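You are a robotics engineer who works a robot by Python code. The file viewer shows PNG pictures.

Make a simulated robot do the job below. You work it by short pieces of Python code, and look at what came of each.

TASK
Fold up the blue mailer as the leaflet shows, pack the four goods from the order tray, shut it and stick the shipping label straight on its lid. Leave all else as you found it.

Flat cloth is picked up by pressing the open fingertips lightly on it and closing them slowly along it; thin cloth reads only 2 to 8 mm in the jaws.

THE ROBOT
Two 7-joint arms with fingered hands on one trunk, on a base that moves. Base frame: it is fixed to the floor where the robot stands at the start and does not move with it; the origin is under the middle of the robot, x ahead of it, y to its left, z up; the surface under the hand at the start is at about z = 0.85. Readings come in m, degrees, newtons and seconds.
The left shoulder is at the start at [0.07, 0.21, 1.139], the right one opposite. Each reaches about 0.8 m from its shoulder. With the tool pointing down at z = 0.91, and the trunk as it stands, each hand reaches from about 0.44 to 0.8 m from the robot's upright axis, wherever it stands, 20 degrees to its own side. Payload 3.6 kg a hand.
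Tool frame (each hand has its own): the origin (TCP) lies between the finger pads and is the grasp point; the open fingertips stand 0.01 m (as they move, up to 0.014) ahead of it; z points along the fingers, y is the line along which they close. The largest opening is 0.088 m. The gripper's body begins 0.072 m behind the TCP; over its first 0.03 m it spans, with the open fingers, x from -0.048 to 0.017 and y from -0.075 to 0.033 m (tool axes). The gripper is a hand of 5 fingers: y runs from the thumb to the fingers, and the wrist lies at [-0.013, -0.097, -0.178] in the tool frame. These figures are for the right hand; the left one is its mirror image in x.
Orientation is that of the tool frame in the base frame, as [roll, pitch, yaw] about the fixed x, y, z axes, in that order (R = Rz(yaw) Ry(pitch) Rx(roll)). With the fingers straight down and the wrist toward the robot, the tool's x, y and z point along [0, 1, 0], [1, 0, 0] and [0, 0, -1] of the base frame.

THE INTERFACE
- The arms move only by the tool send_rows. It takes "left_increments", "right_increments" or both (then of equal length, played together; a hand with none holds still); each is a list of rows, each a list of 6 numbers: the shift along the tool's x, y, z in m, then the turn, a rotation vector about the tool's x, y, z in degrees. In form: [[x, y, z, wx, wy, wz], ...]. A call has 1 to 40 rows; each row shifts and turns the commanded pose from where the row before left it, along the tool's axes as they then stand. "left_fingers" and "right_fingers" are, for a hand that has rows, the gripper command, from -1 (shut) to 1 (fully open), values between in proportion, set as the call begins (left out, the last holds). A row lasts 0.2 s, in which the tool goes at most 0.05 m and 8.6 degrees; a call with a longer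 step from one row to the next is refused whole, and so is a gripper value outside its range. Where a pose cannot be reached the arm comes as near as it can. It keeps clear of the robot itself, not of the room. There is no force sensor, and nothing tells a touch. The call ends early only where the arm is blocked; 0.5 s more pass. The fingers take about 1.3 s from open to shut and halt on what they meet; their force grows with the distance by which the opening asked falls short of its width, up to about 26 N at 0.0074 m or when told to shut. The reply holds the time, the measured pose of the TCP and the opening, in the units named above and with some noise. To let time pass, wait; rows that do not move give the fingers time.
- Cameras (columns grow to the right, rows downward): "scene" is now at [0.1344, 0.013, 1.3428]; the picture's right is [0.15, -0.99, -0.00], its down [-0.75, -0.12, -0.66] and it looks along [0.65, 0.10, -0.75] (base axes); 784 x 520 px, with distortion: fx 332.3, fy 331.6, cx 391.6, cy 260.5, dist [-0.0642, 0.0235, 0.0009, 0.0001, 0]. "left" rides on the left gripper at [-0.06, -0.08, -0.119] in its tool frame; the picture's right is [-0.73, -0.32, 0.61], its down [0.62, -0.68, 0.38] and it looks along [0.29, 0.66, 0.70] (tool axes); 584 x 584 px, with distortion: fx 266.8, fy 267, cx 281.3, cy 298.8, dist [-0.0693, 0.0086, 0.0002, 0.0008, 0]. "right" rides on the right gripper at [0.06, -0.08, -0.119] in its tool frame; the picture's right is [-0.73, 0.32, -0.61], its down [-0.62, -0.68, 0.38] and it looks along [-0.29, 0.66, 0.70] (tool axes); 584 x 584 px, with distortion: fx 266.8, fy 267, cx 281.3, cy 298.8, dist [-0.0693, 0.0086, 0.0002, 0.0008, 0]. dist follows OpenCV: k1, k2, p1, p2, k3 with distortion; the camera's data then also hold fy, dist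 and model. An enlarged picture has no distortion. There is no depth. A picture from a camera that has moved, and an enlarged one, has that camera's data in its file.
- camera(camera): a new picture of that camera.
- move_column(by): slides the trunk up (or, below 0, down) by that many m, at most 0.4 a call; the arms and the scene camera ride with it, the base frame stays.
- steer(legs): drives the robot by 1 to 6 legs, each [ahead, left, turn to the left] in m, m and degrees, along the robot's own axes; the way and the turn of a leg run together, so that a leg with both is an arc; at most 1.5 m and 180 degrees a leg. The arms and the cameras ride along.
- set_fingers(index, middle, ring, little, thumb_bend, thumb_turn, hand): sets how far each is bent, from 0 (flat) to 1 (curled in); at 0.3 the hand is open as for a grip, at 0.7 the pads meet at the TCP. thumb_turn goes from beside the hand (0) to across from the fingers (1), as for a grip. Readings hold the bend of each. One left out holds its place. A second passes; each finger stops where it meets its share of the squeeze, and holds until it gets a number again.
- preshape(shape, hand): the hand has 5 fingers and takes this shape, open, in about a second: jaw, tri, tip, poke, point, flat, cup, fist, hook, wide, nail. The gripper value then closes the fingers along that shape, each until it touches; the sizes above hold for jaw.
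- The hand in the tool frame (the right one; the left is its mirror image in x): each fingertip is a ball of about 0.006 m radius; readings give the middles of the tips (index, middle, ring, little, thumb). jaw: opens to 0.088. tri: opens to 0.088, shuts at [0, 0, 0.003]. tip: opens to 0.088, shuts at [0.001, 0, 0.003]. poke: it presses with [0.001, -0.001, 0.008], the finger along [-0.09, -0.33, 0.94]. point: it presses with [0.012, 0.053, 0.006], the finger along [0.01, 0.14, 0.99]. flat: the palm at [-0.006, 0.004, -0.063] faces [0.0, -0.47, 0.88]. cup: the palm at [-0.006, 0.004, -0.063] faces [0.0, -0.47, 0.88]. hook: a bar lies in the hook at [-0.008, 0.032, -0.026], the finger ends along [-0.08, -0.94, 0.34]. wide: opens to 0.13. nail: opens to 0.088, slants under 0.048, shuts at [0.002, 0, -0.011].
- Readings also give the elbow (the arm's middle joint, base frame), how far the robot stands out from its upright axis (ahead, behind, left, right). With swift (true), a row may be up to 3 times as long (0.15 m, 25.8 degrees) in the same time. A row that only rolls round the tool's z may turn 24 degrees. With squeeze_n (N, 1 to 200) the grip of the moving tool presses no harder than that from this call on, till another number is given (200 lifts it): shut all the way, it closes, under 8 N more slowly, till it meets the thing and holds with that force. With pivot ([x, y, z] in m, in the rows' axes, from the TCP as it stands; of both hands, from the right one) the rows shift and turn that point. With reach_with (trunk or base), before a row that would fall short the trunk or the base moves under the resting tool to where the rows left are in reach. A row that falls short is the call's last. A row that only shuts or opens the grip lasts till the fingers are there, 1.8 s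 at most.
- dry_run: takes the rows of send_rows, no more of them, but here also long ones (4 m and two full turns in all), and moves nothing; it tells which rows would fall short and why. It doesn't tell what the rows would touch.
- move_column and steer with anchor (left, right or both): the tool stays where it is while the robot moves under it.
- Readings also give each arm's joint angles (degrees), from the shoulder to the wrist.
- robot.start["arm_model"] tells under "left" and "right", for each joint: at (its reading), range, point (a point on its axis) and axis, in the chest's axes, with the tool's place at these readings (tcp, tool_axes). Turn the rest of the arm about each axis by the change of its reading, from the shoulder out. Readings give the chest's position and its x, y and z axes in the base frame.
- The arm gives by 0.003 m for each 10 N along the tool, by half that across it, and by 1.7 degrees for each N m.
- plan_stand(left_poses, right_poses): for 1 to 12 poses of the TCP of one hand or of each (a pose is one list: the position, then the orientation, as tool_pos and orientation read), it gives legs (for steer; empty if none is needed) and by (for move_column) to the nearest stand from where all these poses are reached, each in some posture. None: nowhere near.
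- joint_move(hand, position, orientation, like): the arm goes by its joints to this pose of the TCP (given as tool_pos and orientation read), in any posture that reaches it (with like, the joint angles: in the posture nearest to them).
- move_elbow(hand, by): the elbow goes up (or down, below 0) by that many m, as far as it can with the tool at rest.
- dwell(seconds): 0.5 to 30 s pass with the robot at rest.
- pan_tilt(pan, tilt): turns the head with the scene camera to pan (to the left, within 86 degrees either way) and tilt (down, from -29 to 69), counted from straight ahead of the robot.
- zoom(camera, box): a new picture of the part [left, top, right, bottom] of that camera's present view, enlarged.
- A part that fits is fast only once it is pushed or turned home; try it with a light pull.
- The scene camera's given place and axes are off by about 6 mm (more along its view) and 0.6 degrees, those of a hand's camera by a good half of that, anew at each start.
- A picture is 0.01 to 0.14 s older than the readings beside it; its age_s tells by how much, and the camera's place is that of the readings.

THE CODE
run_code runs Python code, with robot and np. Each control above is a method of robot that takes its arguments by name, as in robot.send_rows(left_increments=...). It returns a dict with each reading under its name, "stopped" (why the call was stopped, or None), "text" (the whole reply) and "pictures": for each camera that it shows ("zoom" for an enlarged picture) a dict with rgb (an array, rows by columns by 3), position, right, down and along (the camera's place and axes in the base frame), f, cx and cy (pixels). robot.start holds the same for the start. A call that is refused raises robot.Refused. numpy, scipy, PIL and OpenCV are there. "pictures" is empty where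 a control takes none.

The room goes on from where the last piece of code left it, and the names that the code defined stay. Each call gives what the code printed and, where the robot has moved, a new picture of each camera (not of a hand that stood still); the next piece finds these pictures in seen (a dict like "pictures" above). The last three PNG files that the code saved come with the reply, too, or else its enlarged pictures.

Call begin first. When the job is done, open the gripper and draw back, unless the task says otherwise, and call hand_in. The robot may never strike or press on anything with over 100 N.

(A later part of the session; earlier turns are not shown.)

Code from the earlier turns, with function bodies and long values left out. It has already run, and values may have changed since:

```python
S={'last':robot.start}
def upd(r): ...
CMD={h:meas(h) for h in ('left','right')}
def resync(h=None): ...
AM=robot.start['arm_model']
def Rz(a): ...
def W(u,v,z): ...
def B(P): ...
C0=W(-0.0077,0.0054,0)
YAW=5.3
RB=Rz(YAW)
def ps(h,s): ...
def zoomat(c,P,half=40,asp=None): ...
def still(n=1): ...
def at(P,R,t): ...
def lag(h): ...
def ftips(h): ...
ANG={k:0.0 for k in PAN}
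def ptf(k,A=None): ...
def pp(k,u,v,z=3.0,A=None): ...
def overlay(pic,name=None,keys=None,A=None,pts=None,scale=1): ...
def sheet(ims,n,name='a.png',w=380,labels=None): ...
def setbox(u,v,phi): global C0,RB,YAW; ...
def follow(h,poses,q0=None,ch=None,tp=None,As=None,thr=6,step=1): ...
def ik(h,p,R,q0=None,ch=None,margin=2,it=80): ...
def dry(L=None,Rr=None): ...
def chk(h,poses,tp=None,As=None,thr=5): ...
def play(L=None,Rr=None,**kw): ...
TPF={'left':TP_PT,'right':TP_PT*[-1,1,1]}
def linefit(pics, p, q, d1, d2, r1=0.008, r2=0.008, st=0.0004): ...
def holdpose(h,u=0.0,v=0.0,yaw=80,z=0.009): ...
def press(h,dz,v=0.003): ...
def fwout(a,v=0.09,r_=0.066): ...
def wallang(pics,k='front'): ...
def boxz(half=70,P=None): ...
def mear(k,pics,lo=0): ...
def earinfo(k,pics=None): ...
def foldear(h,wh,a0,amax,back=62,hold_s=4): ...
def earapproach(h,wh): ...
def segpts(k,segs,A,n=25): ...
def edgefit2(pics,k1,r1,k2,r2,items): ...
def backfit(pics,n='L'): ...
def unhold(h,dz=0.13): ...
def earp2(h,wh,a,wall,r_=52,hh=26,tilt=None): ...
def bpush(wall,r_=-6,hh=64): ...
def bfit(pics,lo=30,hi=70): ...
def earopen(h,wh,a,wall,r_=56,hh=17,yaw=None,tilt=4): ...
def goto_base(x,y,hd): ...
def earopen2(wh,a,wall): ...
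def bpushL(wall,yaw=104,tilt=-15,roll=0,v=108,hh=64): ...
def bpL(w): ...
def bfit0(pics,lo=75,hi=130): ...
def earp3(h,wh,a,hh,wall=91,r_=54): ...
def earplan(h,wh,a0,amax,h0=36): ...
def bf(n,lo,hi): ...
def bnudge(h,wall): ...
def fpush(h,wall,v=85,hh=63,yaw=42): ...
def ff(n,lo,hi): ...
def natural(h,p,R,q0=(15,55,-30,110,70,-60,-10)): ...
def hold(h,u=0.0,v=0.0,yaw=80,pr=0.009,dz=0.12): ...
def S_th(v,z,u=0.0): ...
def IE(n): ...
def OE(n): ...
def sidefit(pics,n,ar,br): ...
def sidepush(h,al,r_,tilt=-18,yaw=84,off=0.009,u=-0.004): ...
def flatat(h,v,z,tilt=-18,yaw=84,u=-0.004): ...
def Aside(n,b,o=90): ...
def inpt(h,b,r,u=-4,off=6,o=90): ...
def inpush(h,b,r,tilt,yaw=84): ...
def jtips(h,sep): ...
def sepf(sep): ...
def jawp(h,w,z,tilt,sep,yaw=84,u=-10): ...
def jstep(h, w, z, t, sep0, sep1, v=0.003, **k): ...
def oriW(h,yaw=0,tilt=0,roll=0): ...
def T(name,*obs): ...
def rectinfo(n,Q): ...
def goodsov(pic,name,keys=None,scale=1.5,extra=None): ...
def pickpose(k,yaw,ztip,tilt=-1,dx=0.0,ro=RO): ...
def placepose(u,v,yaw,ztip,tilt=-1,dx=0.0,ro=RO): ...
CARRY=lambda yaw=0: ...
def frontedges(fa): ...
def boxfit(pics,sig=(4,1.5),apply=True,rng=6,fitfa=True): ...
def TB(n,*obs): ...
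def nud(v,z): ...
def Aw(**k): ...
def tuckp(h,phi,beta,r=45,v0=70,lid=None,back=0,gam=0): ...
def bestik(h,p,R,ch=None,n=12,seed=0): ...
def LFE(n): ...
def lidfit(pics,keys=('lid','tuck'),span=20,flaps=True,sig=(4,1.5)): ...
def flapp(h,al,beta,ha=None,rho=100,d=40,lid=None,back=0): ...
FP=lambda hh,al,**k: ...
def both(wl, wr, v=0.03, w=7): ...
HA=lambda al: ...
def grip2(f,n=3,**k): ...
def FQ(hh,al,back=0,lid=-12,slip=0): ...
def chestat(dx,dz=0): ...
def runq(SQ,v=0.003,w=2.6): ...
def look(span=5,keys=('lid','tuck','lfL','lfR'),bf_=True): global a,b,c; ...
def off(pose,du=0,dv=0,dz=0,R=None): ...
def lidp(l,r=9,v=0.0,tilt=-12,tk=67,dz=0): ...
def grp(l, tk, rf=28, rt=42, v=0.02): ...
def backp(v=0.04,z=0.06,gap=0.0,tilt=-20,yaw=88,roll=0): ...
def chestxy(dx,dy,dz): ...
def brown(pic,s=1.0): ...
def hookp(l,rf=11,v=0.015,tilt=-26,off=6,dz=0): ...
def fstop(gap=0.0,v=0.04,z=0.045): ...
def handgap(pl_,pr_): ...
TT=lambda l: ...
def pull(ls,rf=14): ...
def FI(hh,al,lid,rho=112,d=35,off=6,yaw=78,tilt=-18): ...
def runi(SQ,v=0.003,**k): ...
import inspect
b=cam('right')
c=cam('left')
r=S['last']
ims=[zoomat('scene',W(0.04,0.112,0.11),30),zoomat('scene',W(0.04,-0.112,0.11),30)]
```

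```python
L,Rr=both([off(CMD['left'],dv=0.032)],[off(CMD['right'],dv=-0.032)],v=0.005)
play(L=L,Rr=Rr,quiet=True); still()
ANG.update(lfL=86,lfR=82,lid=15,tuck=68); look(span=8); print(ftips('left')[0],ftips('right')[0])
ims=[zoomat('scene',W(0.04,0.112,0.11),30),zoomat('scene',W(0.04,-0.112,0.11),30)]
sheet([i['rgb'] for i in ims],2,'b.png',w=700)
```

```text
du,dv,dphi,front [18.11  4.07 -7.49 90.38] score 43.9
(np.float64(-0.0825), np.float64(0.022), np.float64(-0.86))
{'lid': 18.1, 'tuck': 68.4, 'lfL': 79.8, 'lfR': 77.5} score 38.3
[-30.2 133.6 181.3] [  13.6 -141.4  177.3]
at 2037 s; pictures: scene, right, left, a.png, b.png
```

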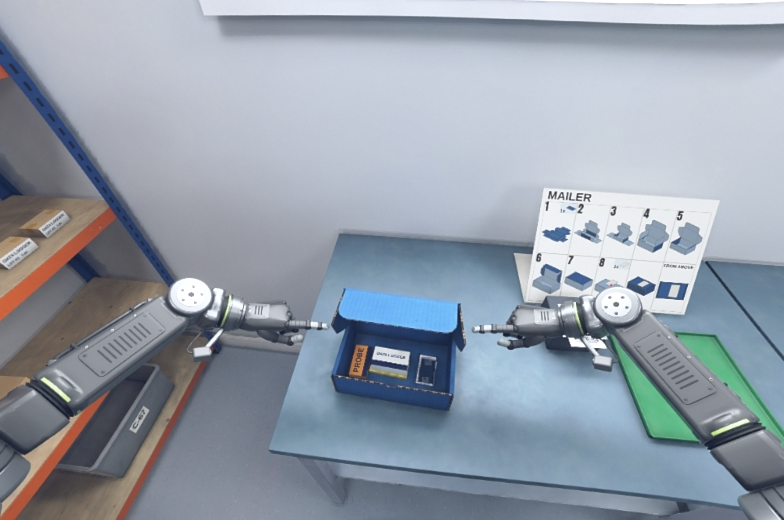

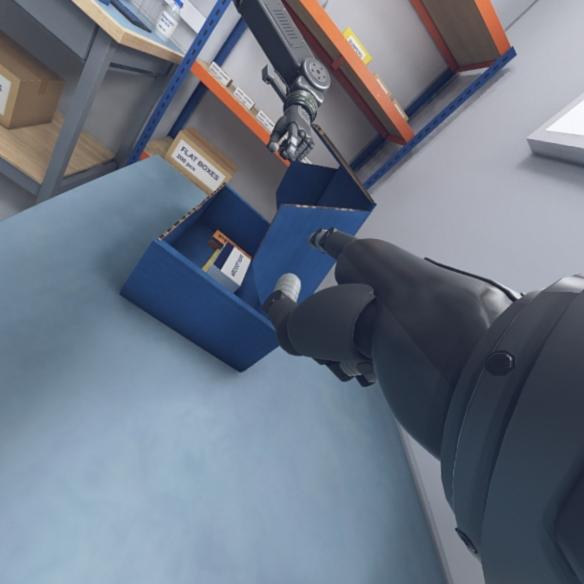

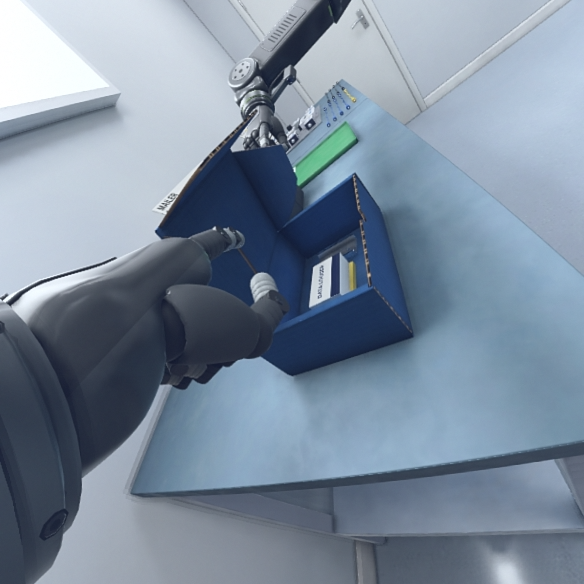

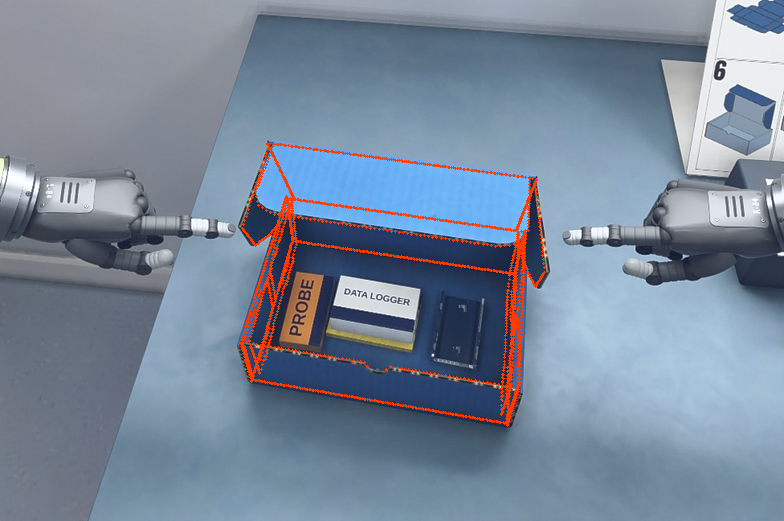

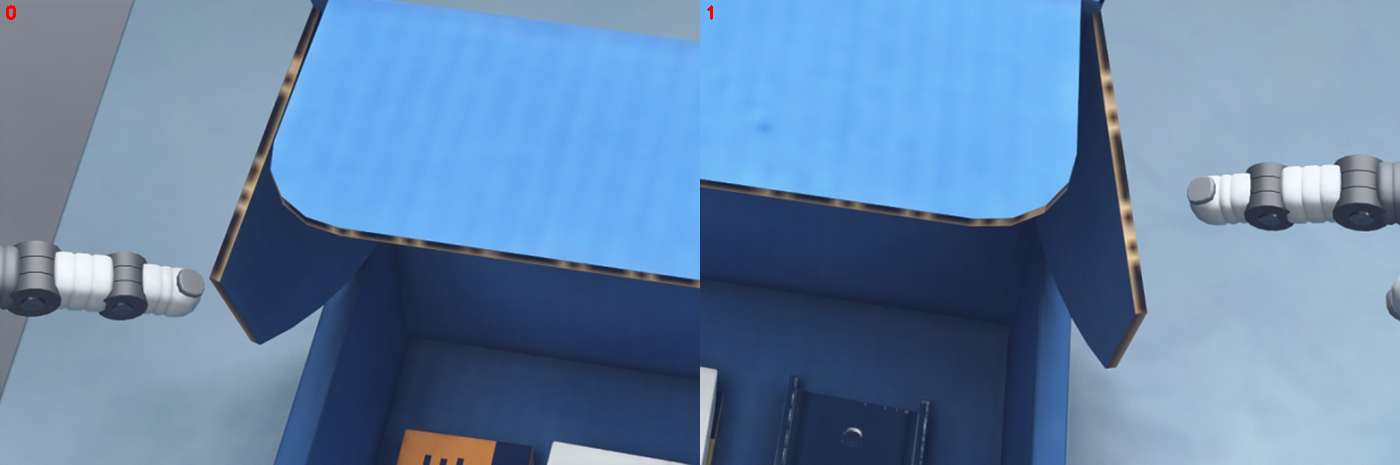

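```python
L,Rr=both([off(CMD['left'],dv=0.06,du=-0.005)],[off(CMD['right'],dv=-0.06)],v=0.02)
play(L=L,Rr=Rr,quiet=True); still()
print(S['last']['text'] if 'text' in S['last'] else S['last'].keys())
def claw(h,l,al=93,rho=118,d=42,de=22,gap=0,out=0,offt=6):
    s=1 if h=='left' else -1; nm='lfL' if h=='left' else 'lfR'
    A=Aw(lid=l,lfL=al,lfR=al); a_,b_,n_=(RB@ptf('lid',A)[0]).T; e=-s*b_
    dn=9+d; g=np.arctan2(de,dn); sep=float(np.hypot(de,dn))
    y=-np.cos(g)*n_+np.sin(g)*e; z=np.cos(g)*e+np.sin(g)*n_; R=np.c_[np.cross(y,z),y,z]
    T0_=pp(nm,154+rho,s*(110.5+d),-offt,Aw(lid=l,lfL=90,lfR=90))
    Tt=T0_-e*(d*np.cos(np.radians(al))+out)/1000-n_*gap/1000
    return (at(Tt,R,jtips(h,sep)[4]),R)
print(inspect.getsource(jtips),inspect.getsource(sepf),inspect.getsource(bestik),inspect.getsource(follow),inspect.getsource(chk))
print(np.hypot(22,51))
for l in (18,40,62):
    for h in ('left','right'):
        p,R=claw(h,l); print(l,h,np.round(B(p+jtips(h,55.5)@R.T)*1000).tolist(), np.round(B(p+R@[0.013 if h=='left' else -0.013,-0.097,-0.178])*1000))
print(C0,YAW)
```

```text
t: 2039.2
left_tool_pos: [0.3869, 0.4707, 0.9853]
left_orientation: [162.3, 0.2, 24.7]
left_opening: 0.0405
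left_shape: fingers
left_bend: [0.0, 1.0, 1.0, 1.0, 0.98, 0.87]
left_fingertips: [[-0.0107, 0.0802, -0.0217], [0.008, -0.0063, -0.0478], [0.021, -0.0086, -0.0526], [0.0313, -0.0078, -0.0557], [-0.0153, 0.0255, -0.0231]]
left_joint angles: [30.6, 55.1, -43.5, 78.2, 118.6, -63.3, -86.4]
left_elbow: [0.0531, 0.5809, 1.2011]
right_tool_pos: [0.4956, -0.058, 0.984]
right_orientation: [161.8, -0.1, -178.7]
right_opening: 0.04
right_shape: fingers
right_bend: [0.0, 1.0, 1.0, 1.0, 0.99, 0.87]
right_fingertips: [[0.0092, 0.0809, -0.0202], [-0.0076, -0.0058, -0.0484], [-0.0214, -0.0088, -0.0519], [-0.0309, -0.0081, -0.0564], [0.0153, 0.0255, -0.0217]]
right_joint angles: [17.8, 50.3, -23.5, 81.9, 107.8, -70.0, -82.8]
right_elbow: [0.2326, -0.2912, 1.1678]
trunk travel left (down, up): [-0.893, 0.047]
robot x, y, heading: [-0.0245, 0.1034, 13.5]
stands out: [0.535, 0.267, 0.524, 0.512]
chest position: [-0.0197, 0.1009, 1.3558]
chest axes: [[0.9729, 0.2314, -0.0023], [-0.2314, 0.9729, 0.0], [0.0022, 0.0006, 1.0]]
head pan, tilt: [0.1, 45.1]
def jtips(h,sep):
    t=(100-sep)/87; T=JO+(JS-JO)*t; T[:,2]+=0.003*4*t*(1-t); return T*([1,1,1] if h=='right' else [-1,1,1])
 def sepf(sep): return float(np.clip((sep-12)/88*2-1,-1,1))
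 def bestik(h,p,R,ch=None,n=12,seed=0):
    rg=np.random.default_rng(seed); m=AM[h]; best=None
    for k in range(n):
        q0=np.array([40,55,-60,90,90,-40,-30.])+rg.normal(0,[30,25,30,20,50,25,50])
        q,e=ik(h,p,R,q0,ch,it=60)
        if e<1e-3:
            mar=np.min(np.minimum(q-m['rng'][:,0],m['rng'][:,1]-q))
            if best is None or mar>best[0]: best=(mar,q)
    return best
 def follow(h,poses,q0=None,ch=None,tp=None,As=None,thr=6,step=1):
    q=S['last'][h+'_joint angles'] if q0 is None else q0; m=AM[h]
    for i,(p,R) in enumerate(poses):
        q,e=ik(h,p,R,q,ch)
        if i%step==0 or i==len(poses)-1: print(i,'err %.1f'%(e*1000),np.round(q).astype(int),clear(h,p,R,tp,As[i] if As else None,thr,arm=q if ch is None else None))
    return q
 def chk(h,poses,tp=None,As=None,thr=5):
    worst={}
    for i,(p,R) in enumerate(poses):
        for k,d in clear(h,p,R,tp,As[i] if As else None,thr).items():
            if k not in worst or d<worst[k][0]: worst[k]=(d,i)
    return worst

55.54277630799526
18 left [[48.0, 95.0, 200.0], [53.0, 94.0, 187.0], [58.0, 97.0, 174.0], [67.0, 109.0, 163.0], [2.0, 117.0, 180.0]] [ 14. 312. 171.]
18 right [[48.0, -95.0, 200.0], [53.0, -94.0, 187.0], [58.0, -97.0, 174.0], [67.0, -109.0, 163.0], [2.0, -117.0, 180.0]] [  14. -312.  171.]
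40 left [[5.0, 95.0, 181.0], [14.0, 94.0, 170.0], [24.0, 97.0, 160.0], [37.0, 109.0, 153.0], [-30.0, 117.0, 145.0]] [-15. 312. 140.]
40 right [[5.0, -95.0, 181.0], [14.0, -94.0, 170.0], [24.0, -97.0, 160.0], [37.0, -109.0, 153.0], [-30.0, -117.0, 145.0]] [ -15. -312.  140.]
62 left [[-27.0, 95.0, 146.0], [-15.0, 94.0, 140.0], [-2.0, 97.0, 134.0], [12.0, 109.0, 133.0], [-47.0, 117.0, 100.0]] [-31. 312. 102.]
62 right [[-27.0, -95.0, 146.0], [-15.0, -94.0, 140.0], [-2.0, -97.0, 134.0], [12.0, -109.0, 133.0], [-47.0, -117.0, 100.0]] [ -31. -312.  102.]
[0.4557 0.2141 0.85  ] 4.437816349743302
at 2039 s; pictures: scene, right, left
```

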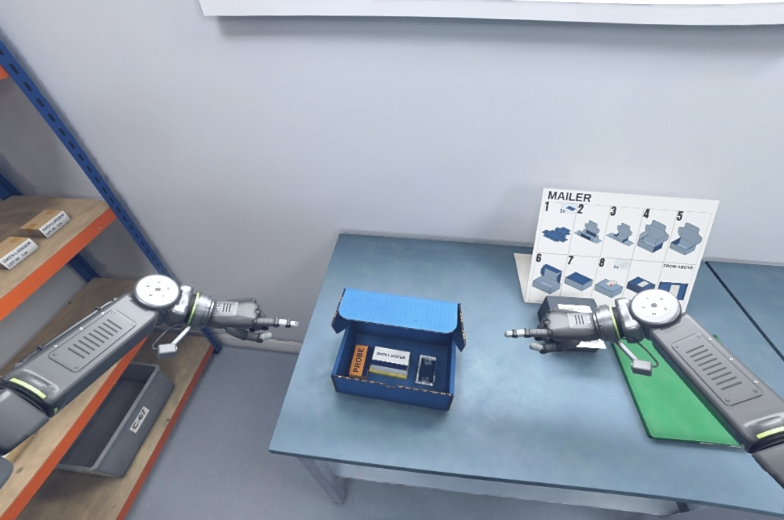

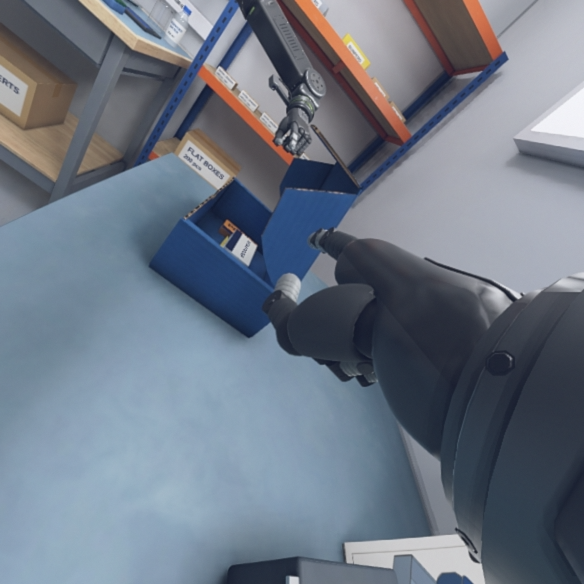

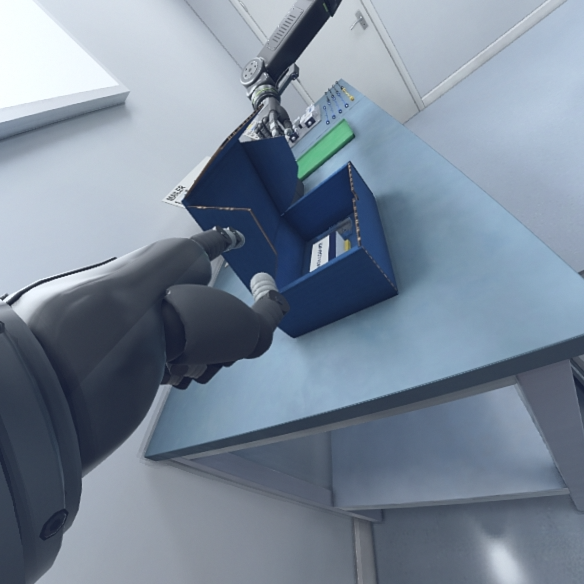

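```python
print(AM['left']['rng'].T, AM['right']['rng'].T)
def chest_at(du,dv=0,dz=0,dh=0):
    b=C0+RB@[du,dv,0]; return (np.array([b[0],b[1],1.3558+dz])+Rz(YAW+dh)@[0.004,-0.003,0],Rz(YAW+dh))
for du,dz in ((-0.47,0),(-0.42,0),(-0.42,-0.1),(-0.47,-0.1),(-0.38,-0.1)):
    print(du,dz)
    for h in ('left',):
        q=S['last'][h+'_joint angles']
        for l in (18,30,45,60):
            q,e=ik(h,*claw(h,l),q,chest_at(du,0,dz)); print('  ',h,l,round(e*1000,1),np.round(q).astype(int))
```

```text
[[ -66.  -23. -147.    2. -164.  -81. -172.]
 [ 170.  147.  147.  144.  164.   81.  172.]] [[ -66.  -23. -147.    2. -164.  -81. -172.]
 [ 170.  147.  147.  144.  164.   81.  172.]]
-0.47 0
   left 18 0.0 [ 23  27 -26  62 134 -71 -33]
   left 30 0.0 [ 19  26 -23  64 133 -73 -46]
   left 45 0.0 [ 17  26 -24  62 137 -77 -65]
   left 60 0.1 [ 21  30 -40  56 152 -79 -90]
-0.42 0
   left 18 0.0 [ 12  31 -23  77 133 -66 -31]
   left 30 0.0 [  8  28 -18  77 132 -70 -44]
   left 45 0.0 [  6  29 -20  75 136 -74 -64]
   left 60 0.0 [  7  30 -25  70 141 -78 -85]
-0.42 -0.1
   left 18 0.0 [ 13  39 -20  95 133 -57 -15]
   left 30 0.0 [  6  32 -12  97 128 -64 -25]
   left 45 0.0 [  2  31 -11  97 130 -67 -44]
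   left 60 0.0 [  1  32 -13  94 135 -71 -66]
-0.47 -0.1
   left 18 0.0 [ 23  34 -24  83 132 -62 -16]
   left 30 0.0 [ 17  30 -16  85 128 -66 -27]
   left 45 0.0 [ 13  30 -15  85 131 -69 -46]
   left 60 0.0 [ 12  30 -18  83 136 -73 -66]
-0.38 -0.1
   left 18 0.0 [  4  42 -17 104 134 -54 -16]
   left 30 0.0 [ -2  34  -8 105 127 -62 -25]
   left 45 0.0 [ -6  32  -7 105 130 -66 -45]
   left 60 0.0 [ -8  33 -10 102 134 -70 -66]
at 2039 s; pictures: none, as the robot has not moved
```

```python
tgt=C0+RB@[-0.465,0,0]; x0,y0,h0=S['last']['robot x, y, heading']; d=Rz(-h0)@[tgt[0]-x0,tgt[1]-y0,0]; print(d,YAW-h0)
r=upd(robot.move_column(by=-0.08,anchor='both')); print(r['stopped']); resync()
r=upd(robot.steer(legs=[[float(d[0])/2,float(d[1])/2,0],[0,0,float(YAW-h0)]],anchor='both')); print(r['stopped']); resync()
x0,y0,h0=S['last']['robot x, y, heading']; d=Rz(-h0)@[tgt[0]-x0,tgt[1]-y0,0]
r=upd(robot.steer(legs=[[float(d[0]),float(d[1]),0]],anchor='both')); print(r['stopped']); resync()
print(r['robot x, y, heading'],r['chest position'],r['left_joint angles'],r['right_joint angles'],ftips('left')[0],ftips('right')[0])
look(span=4)
```

```text
[0.0336 0.0688 0.    ] -9.0621836502567
None
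None
None
[-0.0091, 0.1747, 4.5] [-0.0051, 0.1778, 1.2763] [17.8, 79.5, -39.1, 110.0, 127.4, -42.1, -73.7] [31.4, 53.1, -29.0, 81.6, 112.5, -80.9, -80.0] [-34.9 193.4 179.6] [  12.9 -203.7  178.3]
du,dv,dphi,front [ 0.04  0.63 -0.05 90.4 ] score 42.5
(np.float64(-0.0824), np.float64(0.0226), np.float64(-0.91))
{'lid': 18.4, 'tuck': 67.2, 'lfL': 80.1, 'lfR': 76.8} score 44.0
at 2046 s; pictures: scene, a.png
```

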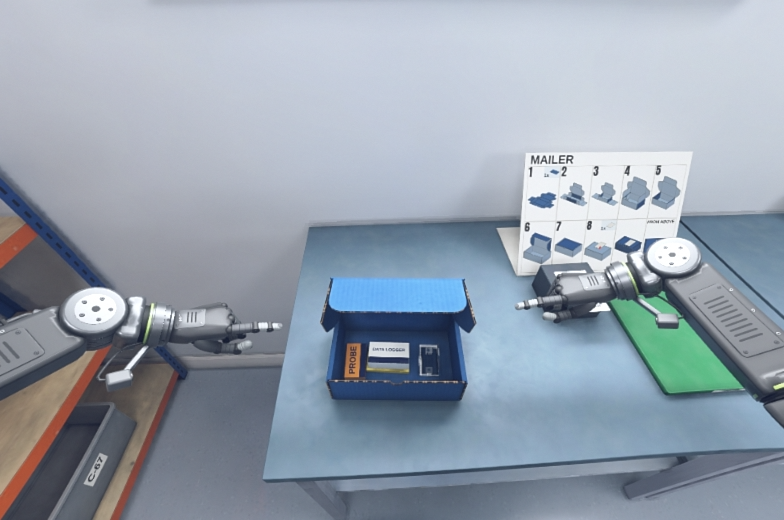

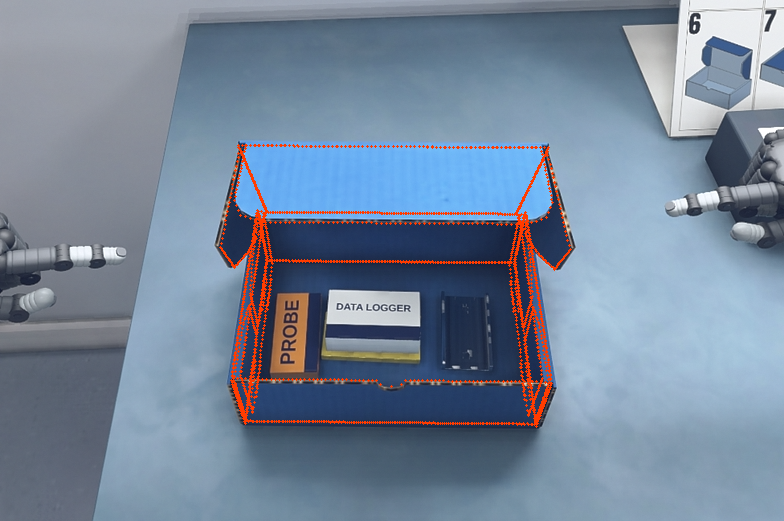

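```python
ps('left','jaw'); ps('right','jaw'); still()
f=sepf(55.5)
r=play(L=[CMD['left']]*4,Rr=[CMD['right']]*4,lf=f,rf=f,quiet=True); r=still()
print(np.array(r['left_fingertips']),np.array(r['right_fingertips']),jtips('right',55.5))
L,Rr=both([claw('left',18,out=65,gap=8)],[claw('right',18,out=65,gap=8)],v=0.03)
print(chk('left',L),chk('right',Rr)); dry(L,Rr)
```

```text
[[-0.005   0.0283  0.0029]
 [ 0.009   0.0288  0.0032]
 [ 0.0231  0.0282  0.001 ]
 [ 0.0353  0.0297 -0.0101]
 [-0.0002 -0.0278  0.0015]] [[ 0.005   0.028   0.0025]
 [-0.0084  0.0284  0.0032]
 [-0.0229  0.0282 -0.0002]
 [-0.0361  0.03   -0.0102]
 [-0.0004 -0.0287  0.0021]] [[ 0.005   0.027   0.0055]
 [-0.009   0.0275  0.006 ]
 [-0.023   0.0275  0.003 ]
 [-0.036   0.0275 -0.0099]
 [ 0.     -0.028   0.005 ]]
{} {}
every row is in reach
left fingertips at the last pose, as now bent (base frame): [[0.501, 0.38, 1.054], [0.505, 0.38, 1.041], [0.51, 0.382, 1.028], [0.518, 0.392, 1.018], [0.452, 0.399, 1.034]]
right fingertips at the last pose, as now bent (base frame): [[0.525, 0.058, 1.052], [0.529, 0.058, 1.039], [0.535, 0.056, 1.026], [0.545, 0.048, 1.015], [0.479, 0.032, 1.032]]
at 2051 s; pictures: scene, right
```

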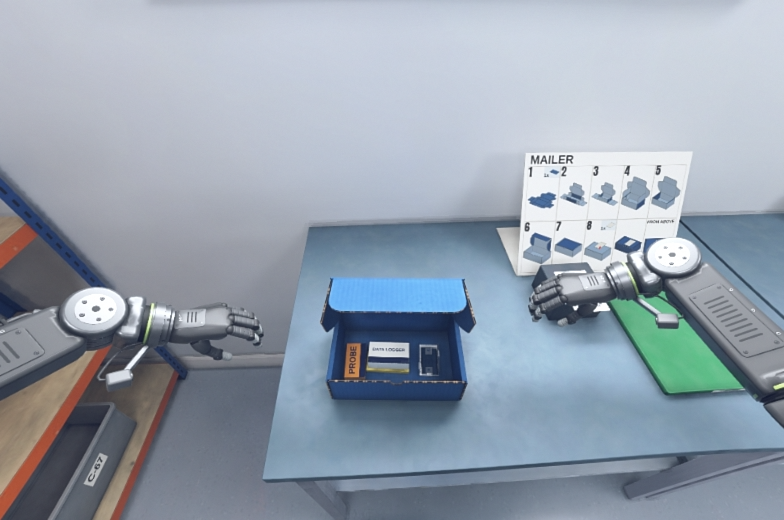

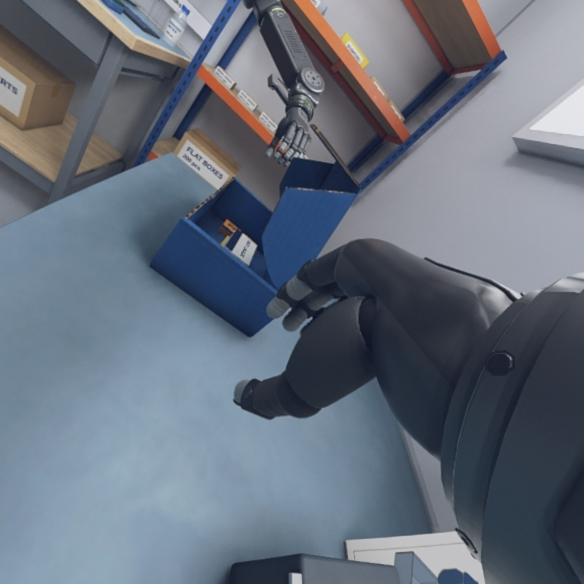

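```python
def claw(h,l,al=93,rho=118,d=42,de=22,gap=0,out=0,offt=6):
    s=1 if h=='left' else -1; nm='lfL' if h=='left' else 'lfR'
    A=Aw(lid=l,lfL=al,lfR=al); a_,b_,n_=(RB@ptf('lid',A)[0]).T; e=-s*b_
    dn=9+d; g=np.arctan2(de,dn); sep=float(np.hypot(de,dn))
    y=-np.cos(g)*n_+np.sin(g)*e; z=np.cos(g)*e+np.sin(g)*n_; R=np.c_[np.cross(y,z),y,z]
    T0_=pp(nm,154+rho,s*(110.5+d),-offt,Aw(lid=l,lfL=90,lfR=90))
    Tt=T0_-e*(d*np.cos(np.radians(al))+out)/1000-n_*gap/1000
    return (at(Tt,R,[0,-0.028,0.002]),R)
def runc(SQ,v=0.003,w=2.5):
    L,Rr=both([claw('left',l,**k) for l,k in SQ],[claw('right',l,**k) for l,k in SQ],v=v,w=w); r=play(L=L,Rr=Rr,quiet=True); r2=still()
    print(r['stopped'],np.round(lag('left'),1),np.round(lag('right'),1),r2['left_joint angles'],r2['right_joint angles'])
    for h,P in (('left',L),('right',Rr)): print(h,'mid',ftips(h)[1],'thumb',ftips(h)[4],'want thumb',np.round(B(P[-1][0]+P[-1][1]@[0,-0.028,0.002])*1000,1))
runc([(18,dict(out=65,gap=8))],v=0.03,w=7)
runc([(18,dict(out=32,gap=8))],v=0.01)
SQ=[(18,dict(gap=8)),(18,{})]+[(l,{}) for l in range(22,63,4)]
dry([claw('left',l,**k) for l,k in SQ],[claw('right',l,**k) for l,k in SQ])
look(span=3)
```

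```text
None [-0.  -0.9  1.1] [-0.2 -1.3 -0.8] [26.5, 43.2, -32.0, 74.6, 147.4, -66.6, -26.9] [28.0, 44.1, -35.2, 74.4, 149.7, -65.7, -28.3]
left mid [ 61.3 157.6 190.9] thumb [  9.6 181.6 183.9] want thumb [  9.3 182.1 182.6]
right mid [  60.6 -160.   189.4] thumb [   8.6 -183.5  181.1] want thumb [   9.3 -182.1  182.6]
None [-0.4 -0.4  0.4] [-0.6 -0.5 -0.8] [25.0, 39.3, -29.8, 78.0, 142.0, -63.1, -24.0] [25.3, 39.2, -30.4, 78.0, 141.9, -62.9, -23.9]
left mid [ 60.9 125.1 190.2] thumb [  9.2 149.  183.2] want thumb [  9.3 149.1 182.6]
right mid [  60.2 -126.2  189.4] thumb [   8.2 -149.7  181.1] want thumb [   9.3 -149.1  182.6]
every row is in reach
left fingertips at the last pose, as now bent (base frame): [[0.423, 0.306, 0.998], [0.435, 0.307, 0.991], [0.447, 0.31, 0.985], [0.46, 0.32, 0.985], [0.401, 0.327, 0.951]]
right fingertips at the last pose, as now bent (base frame): [[0.437, 0.119, 0.996], [0.449, 0.12, 0.989], [0.462, 0.118, 0.984], [0.477, 0.111, 0.983], [0.418, 0.095, 0.948]]
du,dv,dphi,front [-0.09  0.33 -0.02 90.31] score 42.3
(np.float64(-0.0825), np.float64(0.0229), np.float64(-0.93))
{'lid': 16.5, 'tuck': 75.5, 'lfL': 81.4, 'lfR': 77.4} score 42.7
at 2057 s; pictures: scene, right, left, a.png
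```

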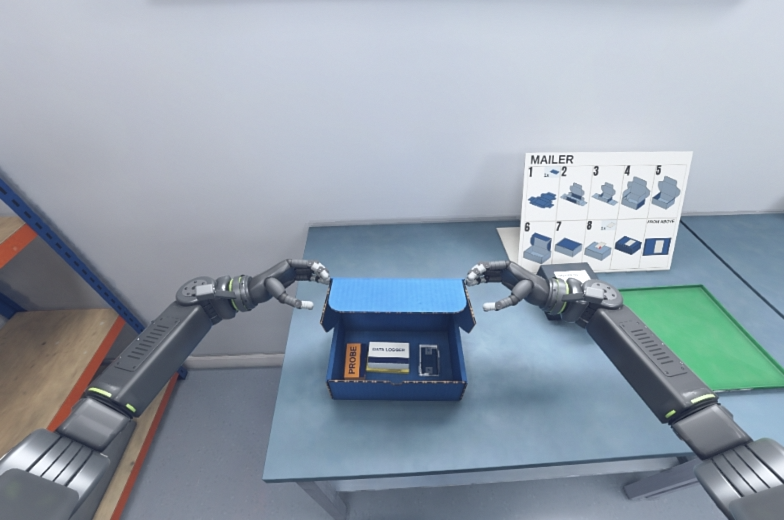

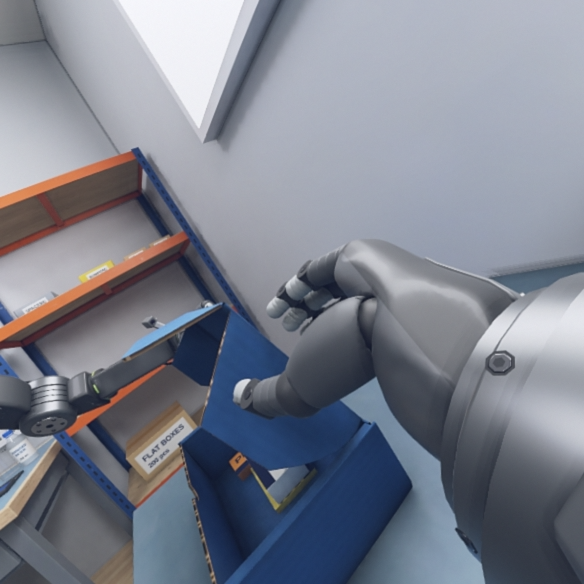

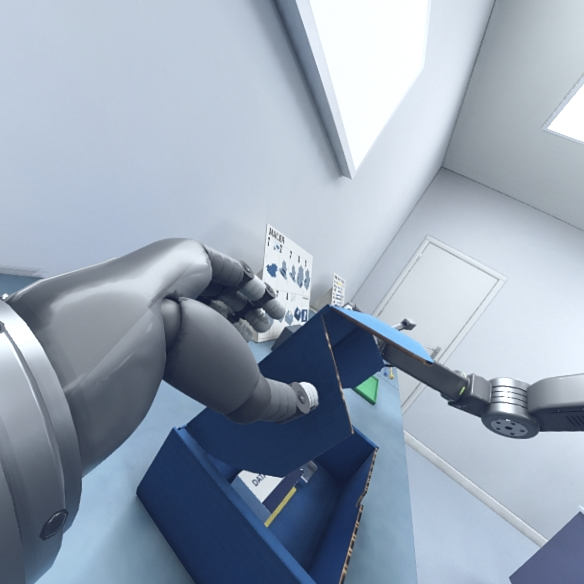

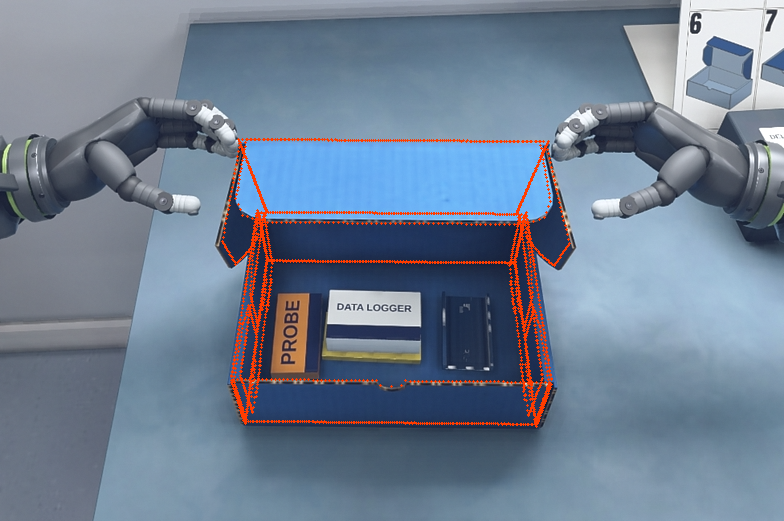

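```python
ANG.update(lid=18,tuck=68)
runc([(18,dict(out=14,gap=5)),(18,dict(out=6,gap=2)),(18,dict(al=95,gap=1))],v=0.003)
ANG.update(lfL=93,lfR=93); look(span=3)
ims=[zoomat('scene',W(0.04,0.112,0.13),40),zoomat('scene',W(0.04,-0.112,0.13),40)]
sheet([i['rgb'] for i in ims],2,'b.png',w=700)
```

```text
None [-0.6 -0.8  1. ] [-1.2 -0.9 -0.1] [23.8, 37.3, -31.0, 82.0, 139.6, -58.5, -22.8] [24.0, 37.1, -31.6, 82.1, 139.4, -58.1, -22.8]
left mid [ 54.   91.3 188.6] thumb [  2.3 114.7 181. ] want thumb [  2.6 115.6 180.5]
right mid [ 52.8 -93.1 188. ] thumb [   0.9 -116.7  179.7] want thumb [   2.6 -115.6  180.5]
du,dv,dphi,front [ 0.13  0.08  0.02 90.3 ] score 41.5
(np.float64(-0.0824), np.float64(0.023), np.float64(-0.91))
{'lid': 17.2, 'tuck': 75.5, 'lfL': 96.7, 'lfR': 92.0} score 35.6
at 2060 s; pictures: scene, right, left, a.png, b.png
```

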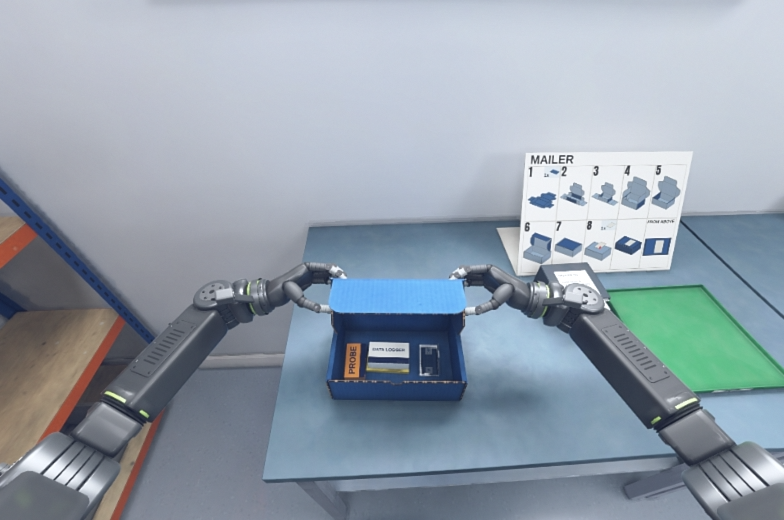

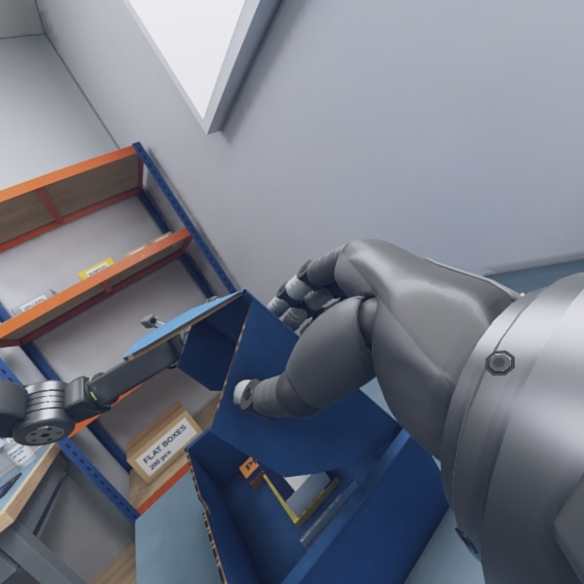

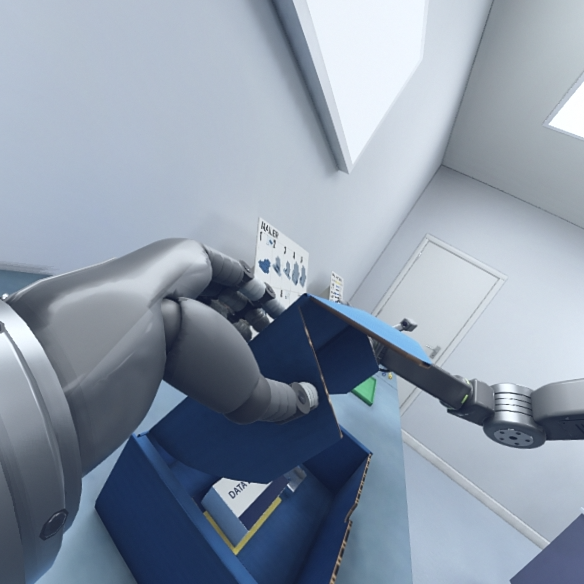

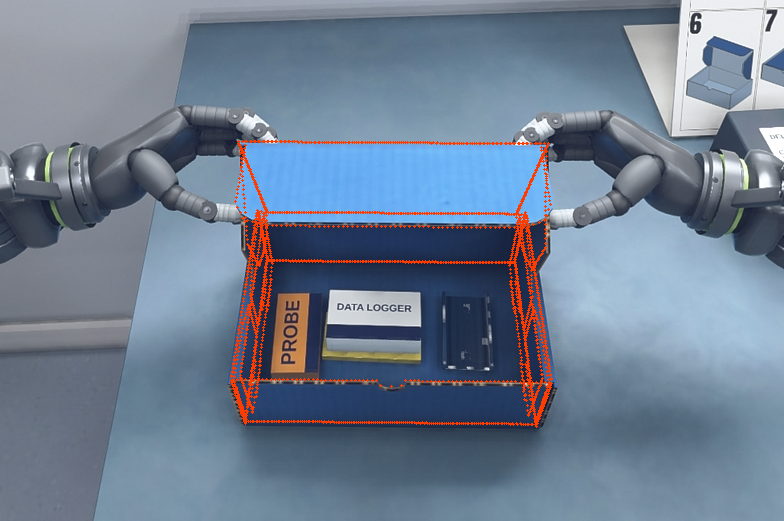

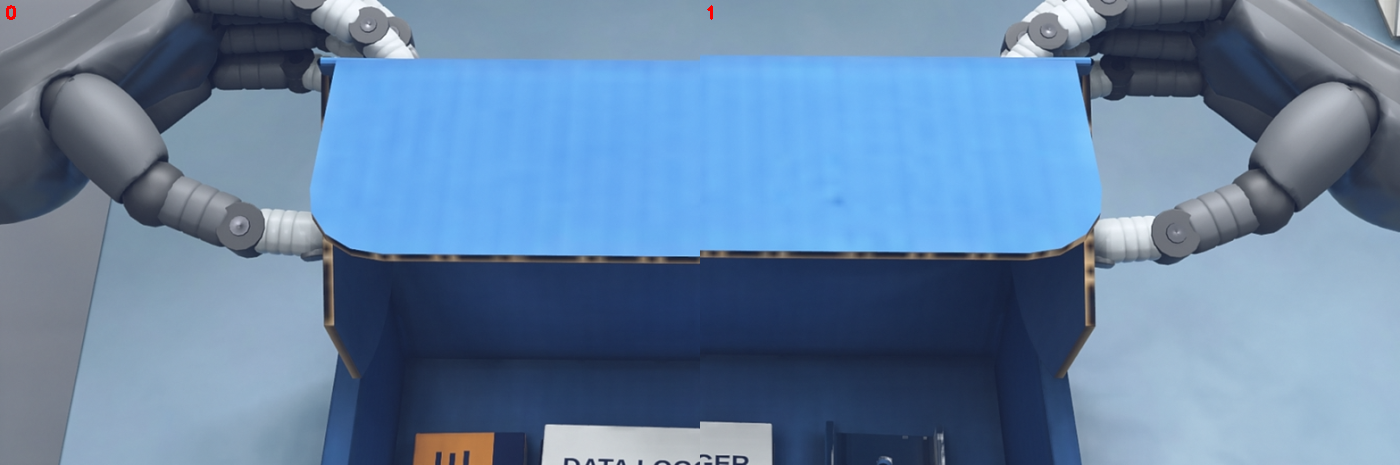

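```python
runc([(l,dict(al=96)) for l in (20,24,28,31,34)],v=0.003)
ANG.update(lid=34,tuck=68,lfL=95,lfR=95); look(span=3)
ims=[zoomat('scene',W(0.02,0.112,0.11),40),zoomat('scene',W(0.02,-0.112,0.11),40)]
sheet([i['rgb'] for i in ims],2,'b.png',w=700)
```

```text
None [ 0.6 -0.1  1.8] [-1.   0.   0.1] [16.9, 35.2, -25.2, 84.5, 138.3, -62.1, -40.0] [17.2, 34.9, -25.9, 84.4, 138.4, -61.9, -40.1]
left mid [ 25.7  91.3 178.3] thumb [-23.4 114.1 156.5] want thumb [-23.  114.9 155.5]
right mid [ 23.5 -91.4 176.9] thumb [ -24.3 -114.9  154.2] want thumb [ -23.  -114.9  155.5]
du,dv,dphi,front [ 0.06  0.37  0.   90.28] score 38.2
(np.float64(-0.0823), np.float64(0.0234), np.float64(-0.91))
{'lid': 33.7, 'tuck': 74.9, 'lfL': 102.4, 'lfR': 91.4} score 22.9
at 2064 s; pictures: scene, right, left, a.png, b.png
```

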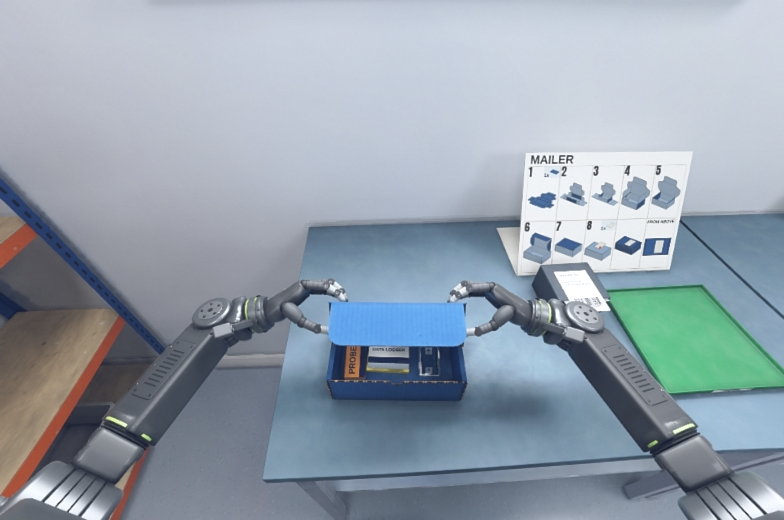

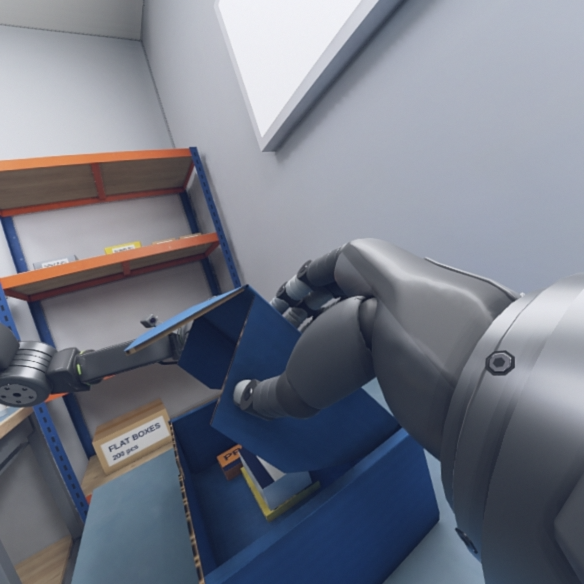

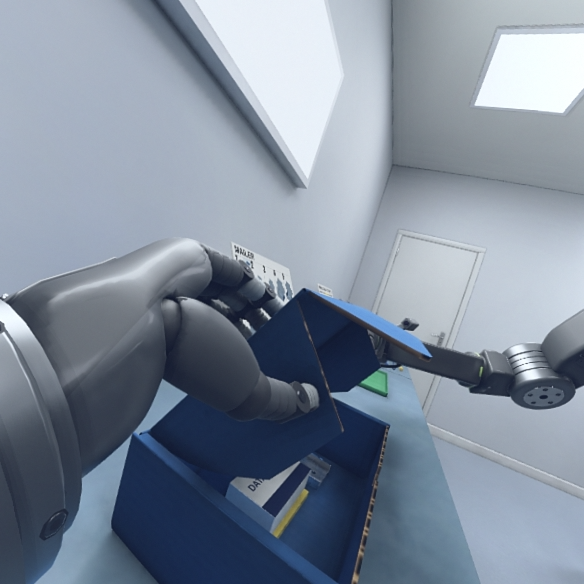

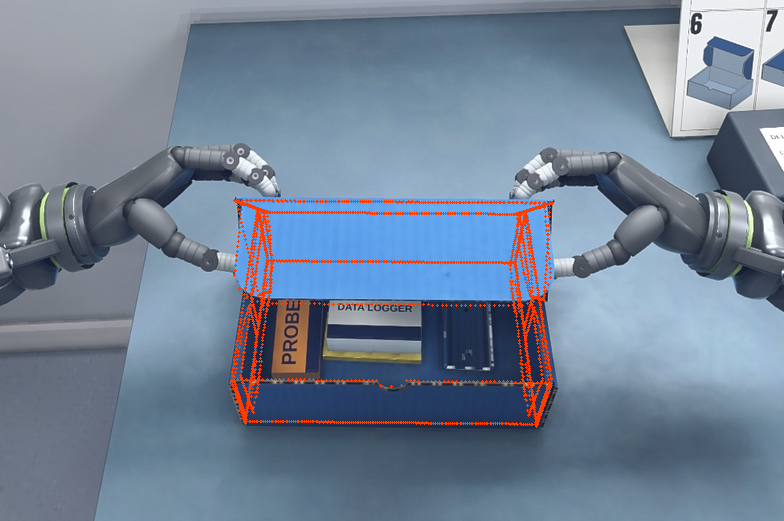

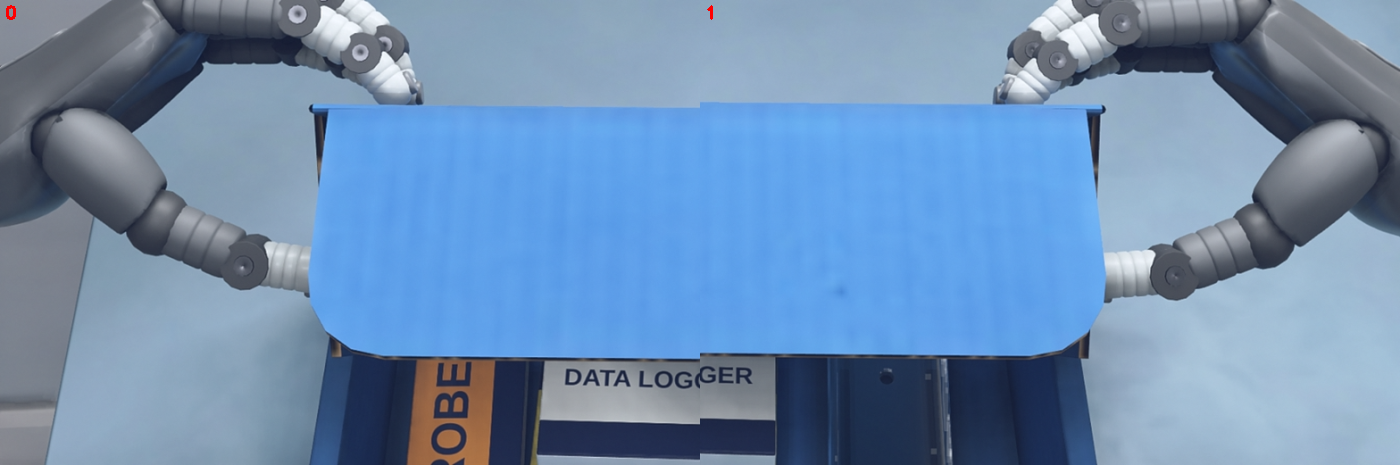

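```python
runc([(l,dict(al=96)) for l in (38,42,46,50)]+[(l,dict(al=95)) for l in (54,58,62)],v=0.003)
ANG.update(lid=62,tuck=72,lfL=94,lfR=94); look(span=3,keys=('lid','tuck'))
```

```text
None [1.2 0.1 0.7] [-0.2 -1.  -1.1] [10.8, 29.7, -19.6, 80.2, 136.4, -73.4, -72.4] [11.1, 29.2, -20.4, 79.8, 136.6, -73.2, -73.0]
left mid [-12.6  92.1 141.3] thumb [-45.9 115.1 100.1] want thumb [-46.6 115.6  99.7]
right mid [-14.7 -93.3 139.6] thumb [ -46.6 -116.2   98.1] want thumb [ -46.6 -115.6   99.7]
du,dv,dphi,front [-3.   -0.68  0.61 90.26] score 10.4
(np.float64(-0.0853), np.float64(0.0228), np.float64(-0.3))
{'lid': 56.5, 'tuck': 84.8} score 19.0
at 2069 s; pictures: scene, right, left, a.png
```

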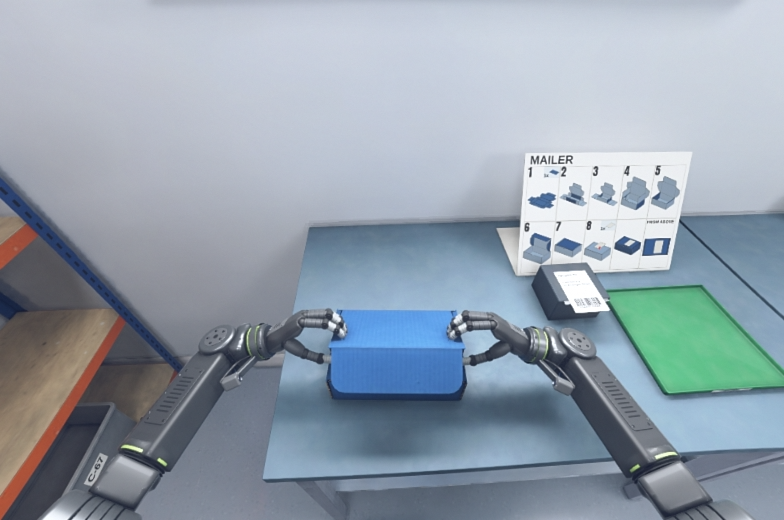

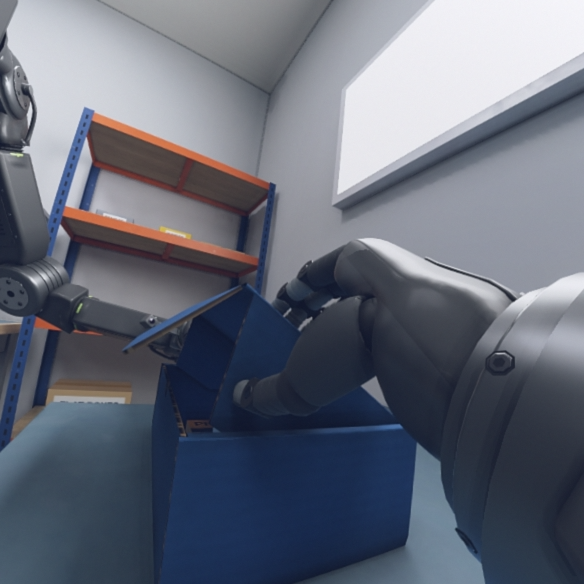

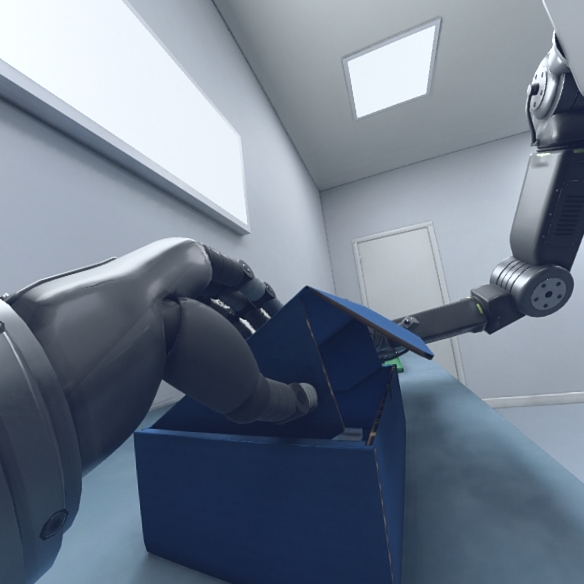

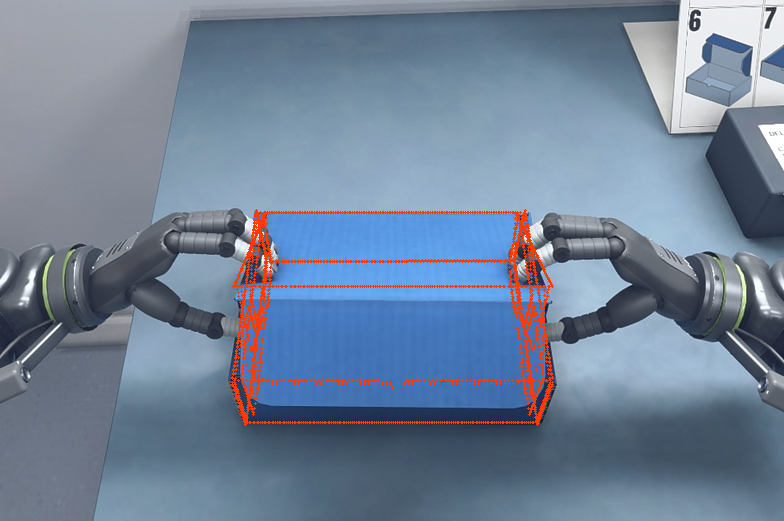

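```python
setbox(-0.0823,0.0234,-0.91); ANG.update(lid=62,tuck=70,lfL=90,lfR=90)
runc([(62,dict(out=11))],v=0.003)
runc([(l,dict(out=11)) for l in (58,54,50,46,42)],v=0.004)
runc([(42,dict(out=50,gap=5))],v=0.01)
ANG.update(lid=48,tuck=70); look(span=8,keys=('lid','tuck'),bf_=False)
overlay(b,'b.png',keys=['lid','tuck','lfR','outR','front']); overlay(c,'c.png',keys=['lid','tuck','lfL','outL','front'])
```

```text
None [-0.2 -1.   0.9] [ 0.1  0.3 -1.5] [10.7, 30.5, -18.7, 79.3, 137.0, -74.9, -72.6] [11.1, 30.0, -19.4, 78.8, 137.2, -75.0, -73.5]
left mid [-14.1 103.6 141.6] thumb [-47.5 125.9  99.2] want thumb [-46.6 128.1  99.7]
right mid [ -14.7 -104.4  139.4] thumb [ -46.6 -127.5   97.7] want thumb [ -46.6 -128.1   99.7]
None [ 0.4 -1.   0.8] [-0.3 -1.3 -0.9] [14.3, 34.8, -22.4, 83.3, 139.1, -66.5, -49.8] [14.7, 34.6, -23.5, 83.0, 139.4, -66.2, -50.5]
left mid [ 12.5 103.4 169.2] thumb [-33.  125.8 140.4] want thumb [-32.5 128.1 140.8]
right mid [  10.8 -106.8  166.6] thumb [ -32.9 -129.1  139.4] want thumb [ -32.5 -128.1  140.8]
None [-1.1  0.2 -0.4] [-1.4 -0.6 -0.3] [15.1, 38.1, -21.0, 79.6, 142.4, -71.4, -50.7] [15.3, 37.0, -20.8, 79.4, 141.3, -71.5, -50.5]
left mid [ 14.7 143.6 171.3] thumb [-30.8 166.1 142.5] want thumb [-28.7 167.1 144.2]
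right mid [  13.4 -145.1  170.5] thumb [ -30.2 -167.5  143.3] want thumb [ -28.7 -167.1  144.2]
{'lid': 55.0, 'tuck': 40.8} score 32.0
at 2077 s; pictures: scene, right, left, a.png, b.png, c.png
```

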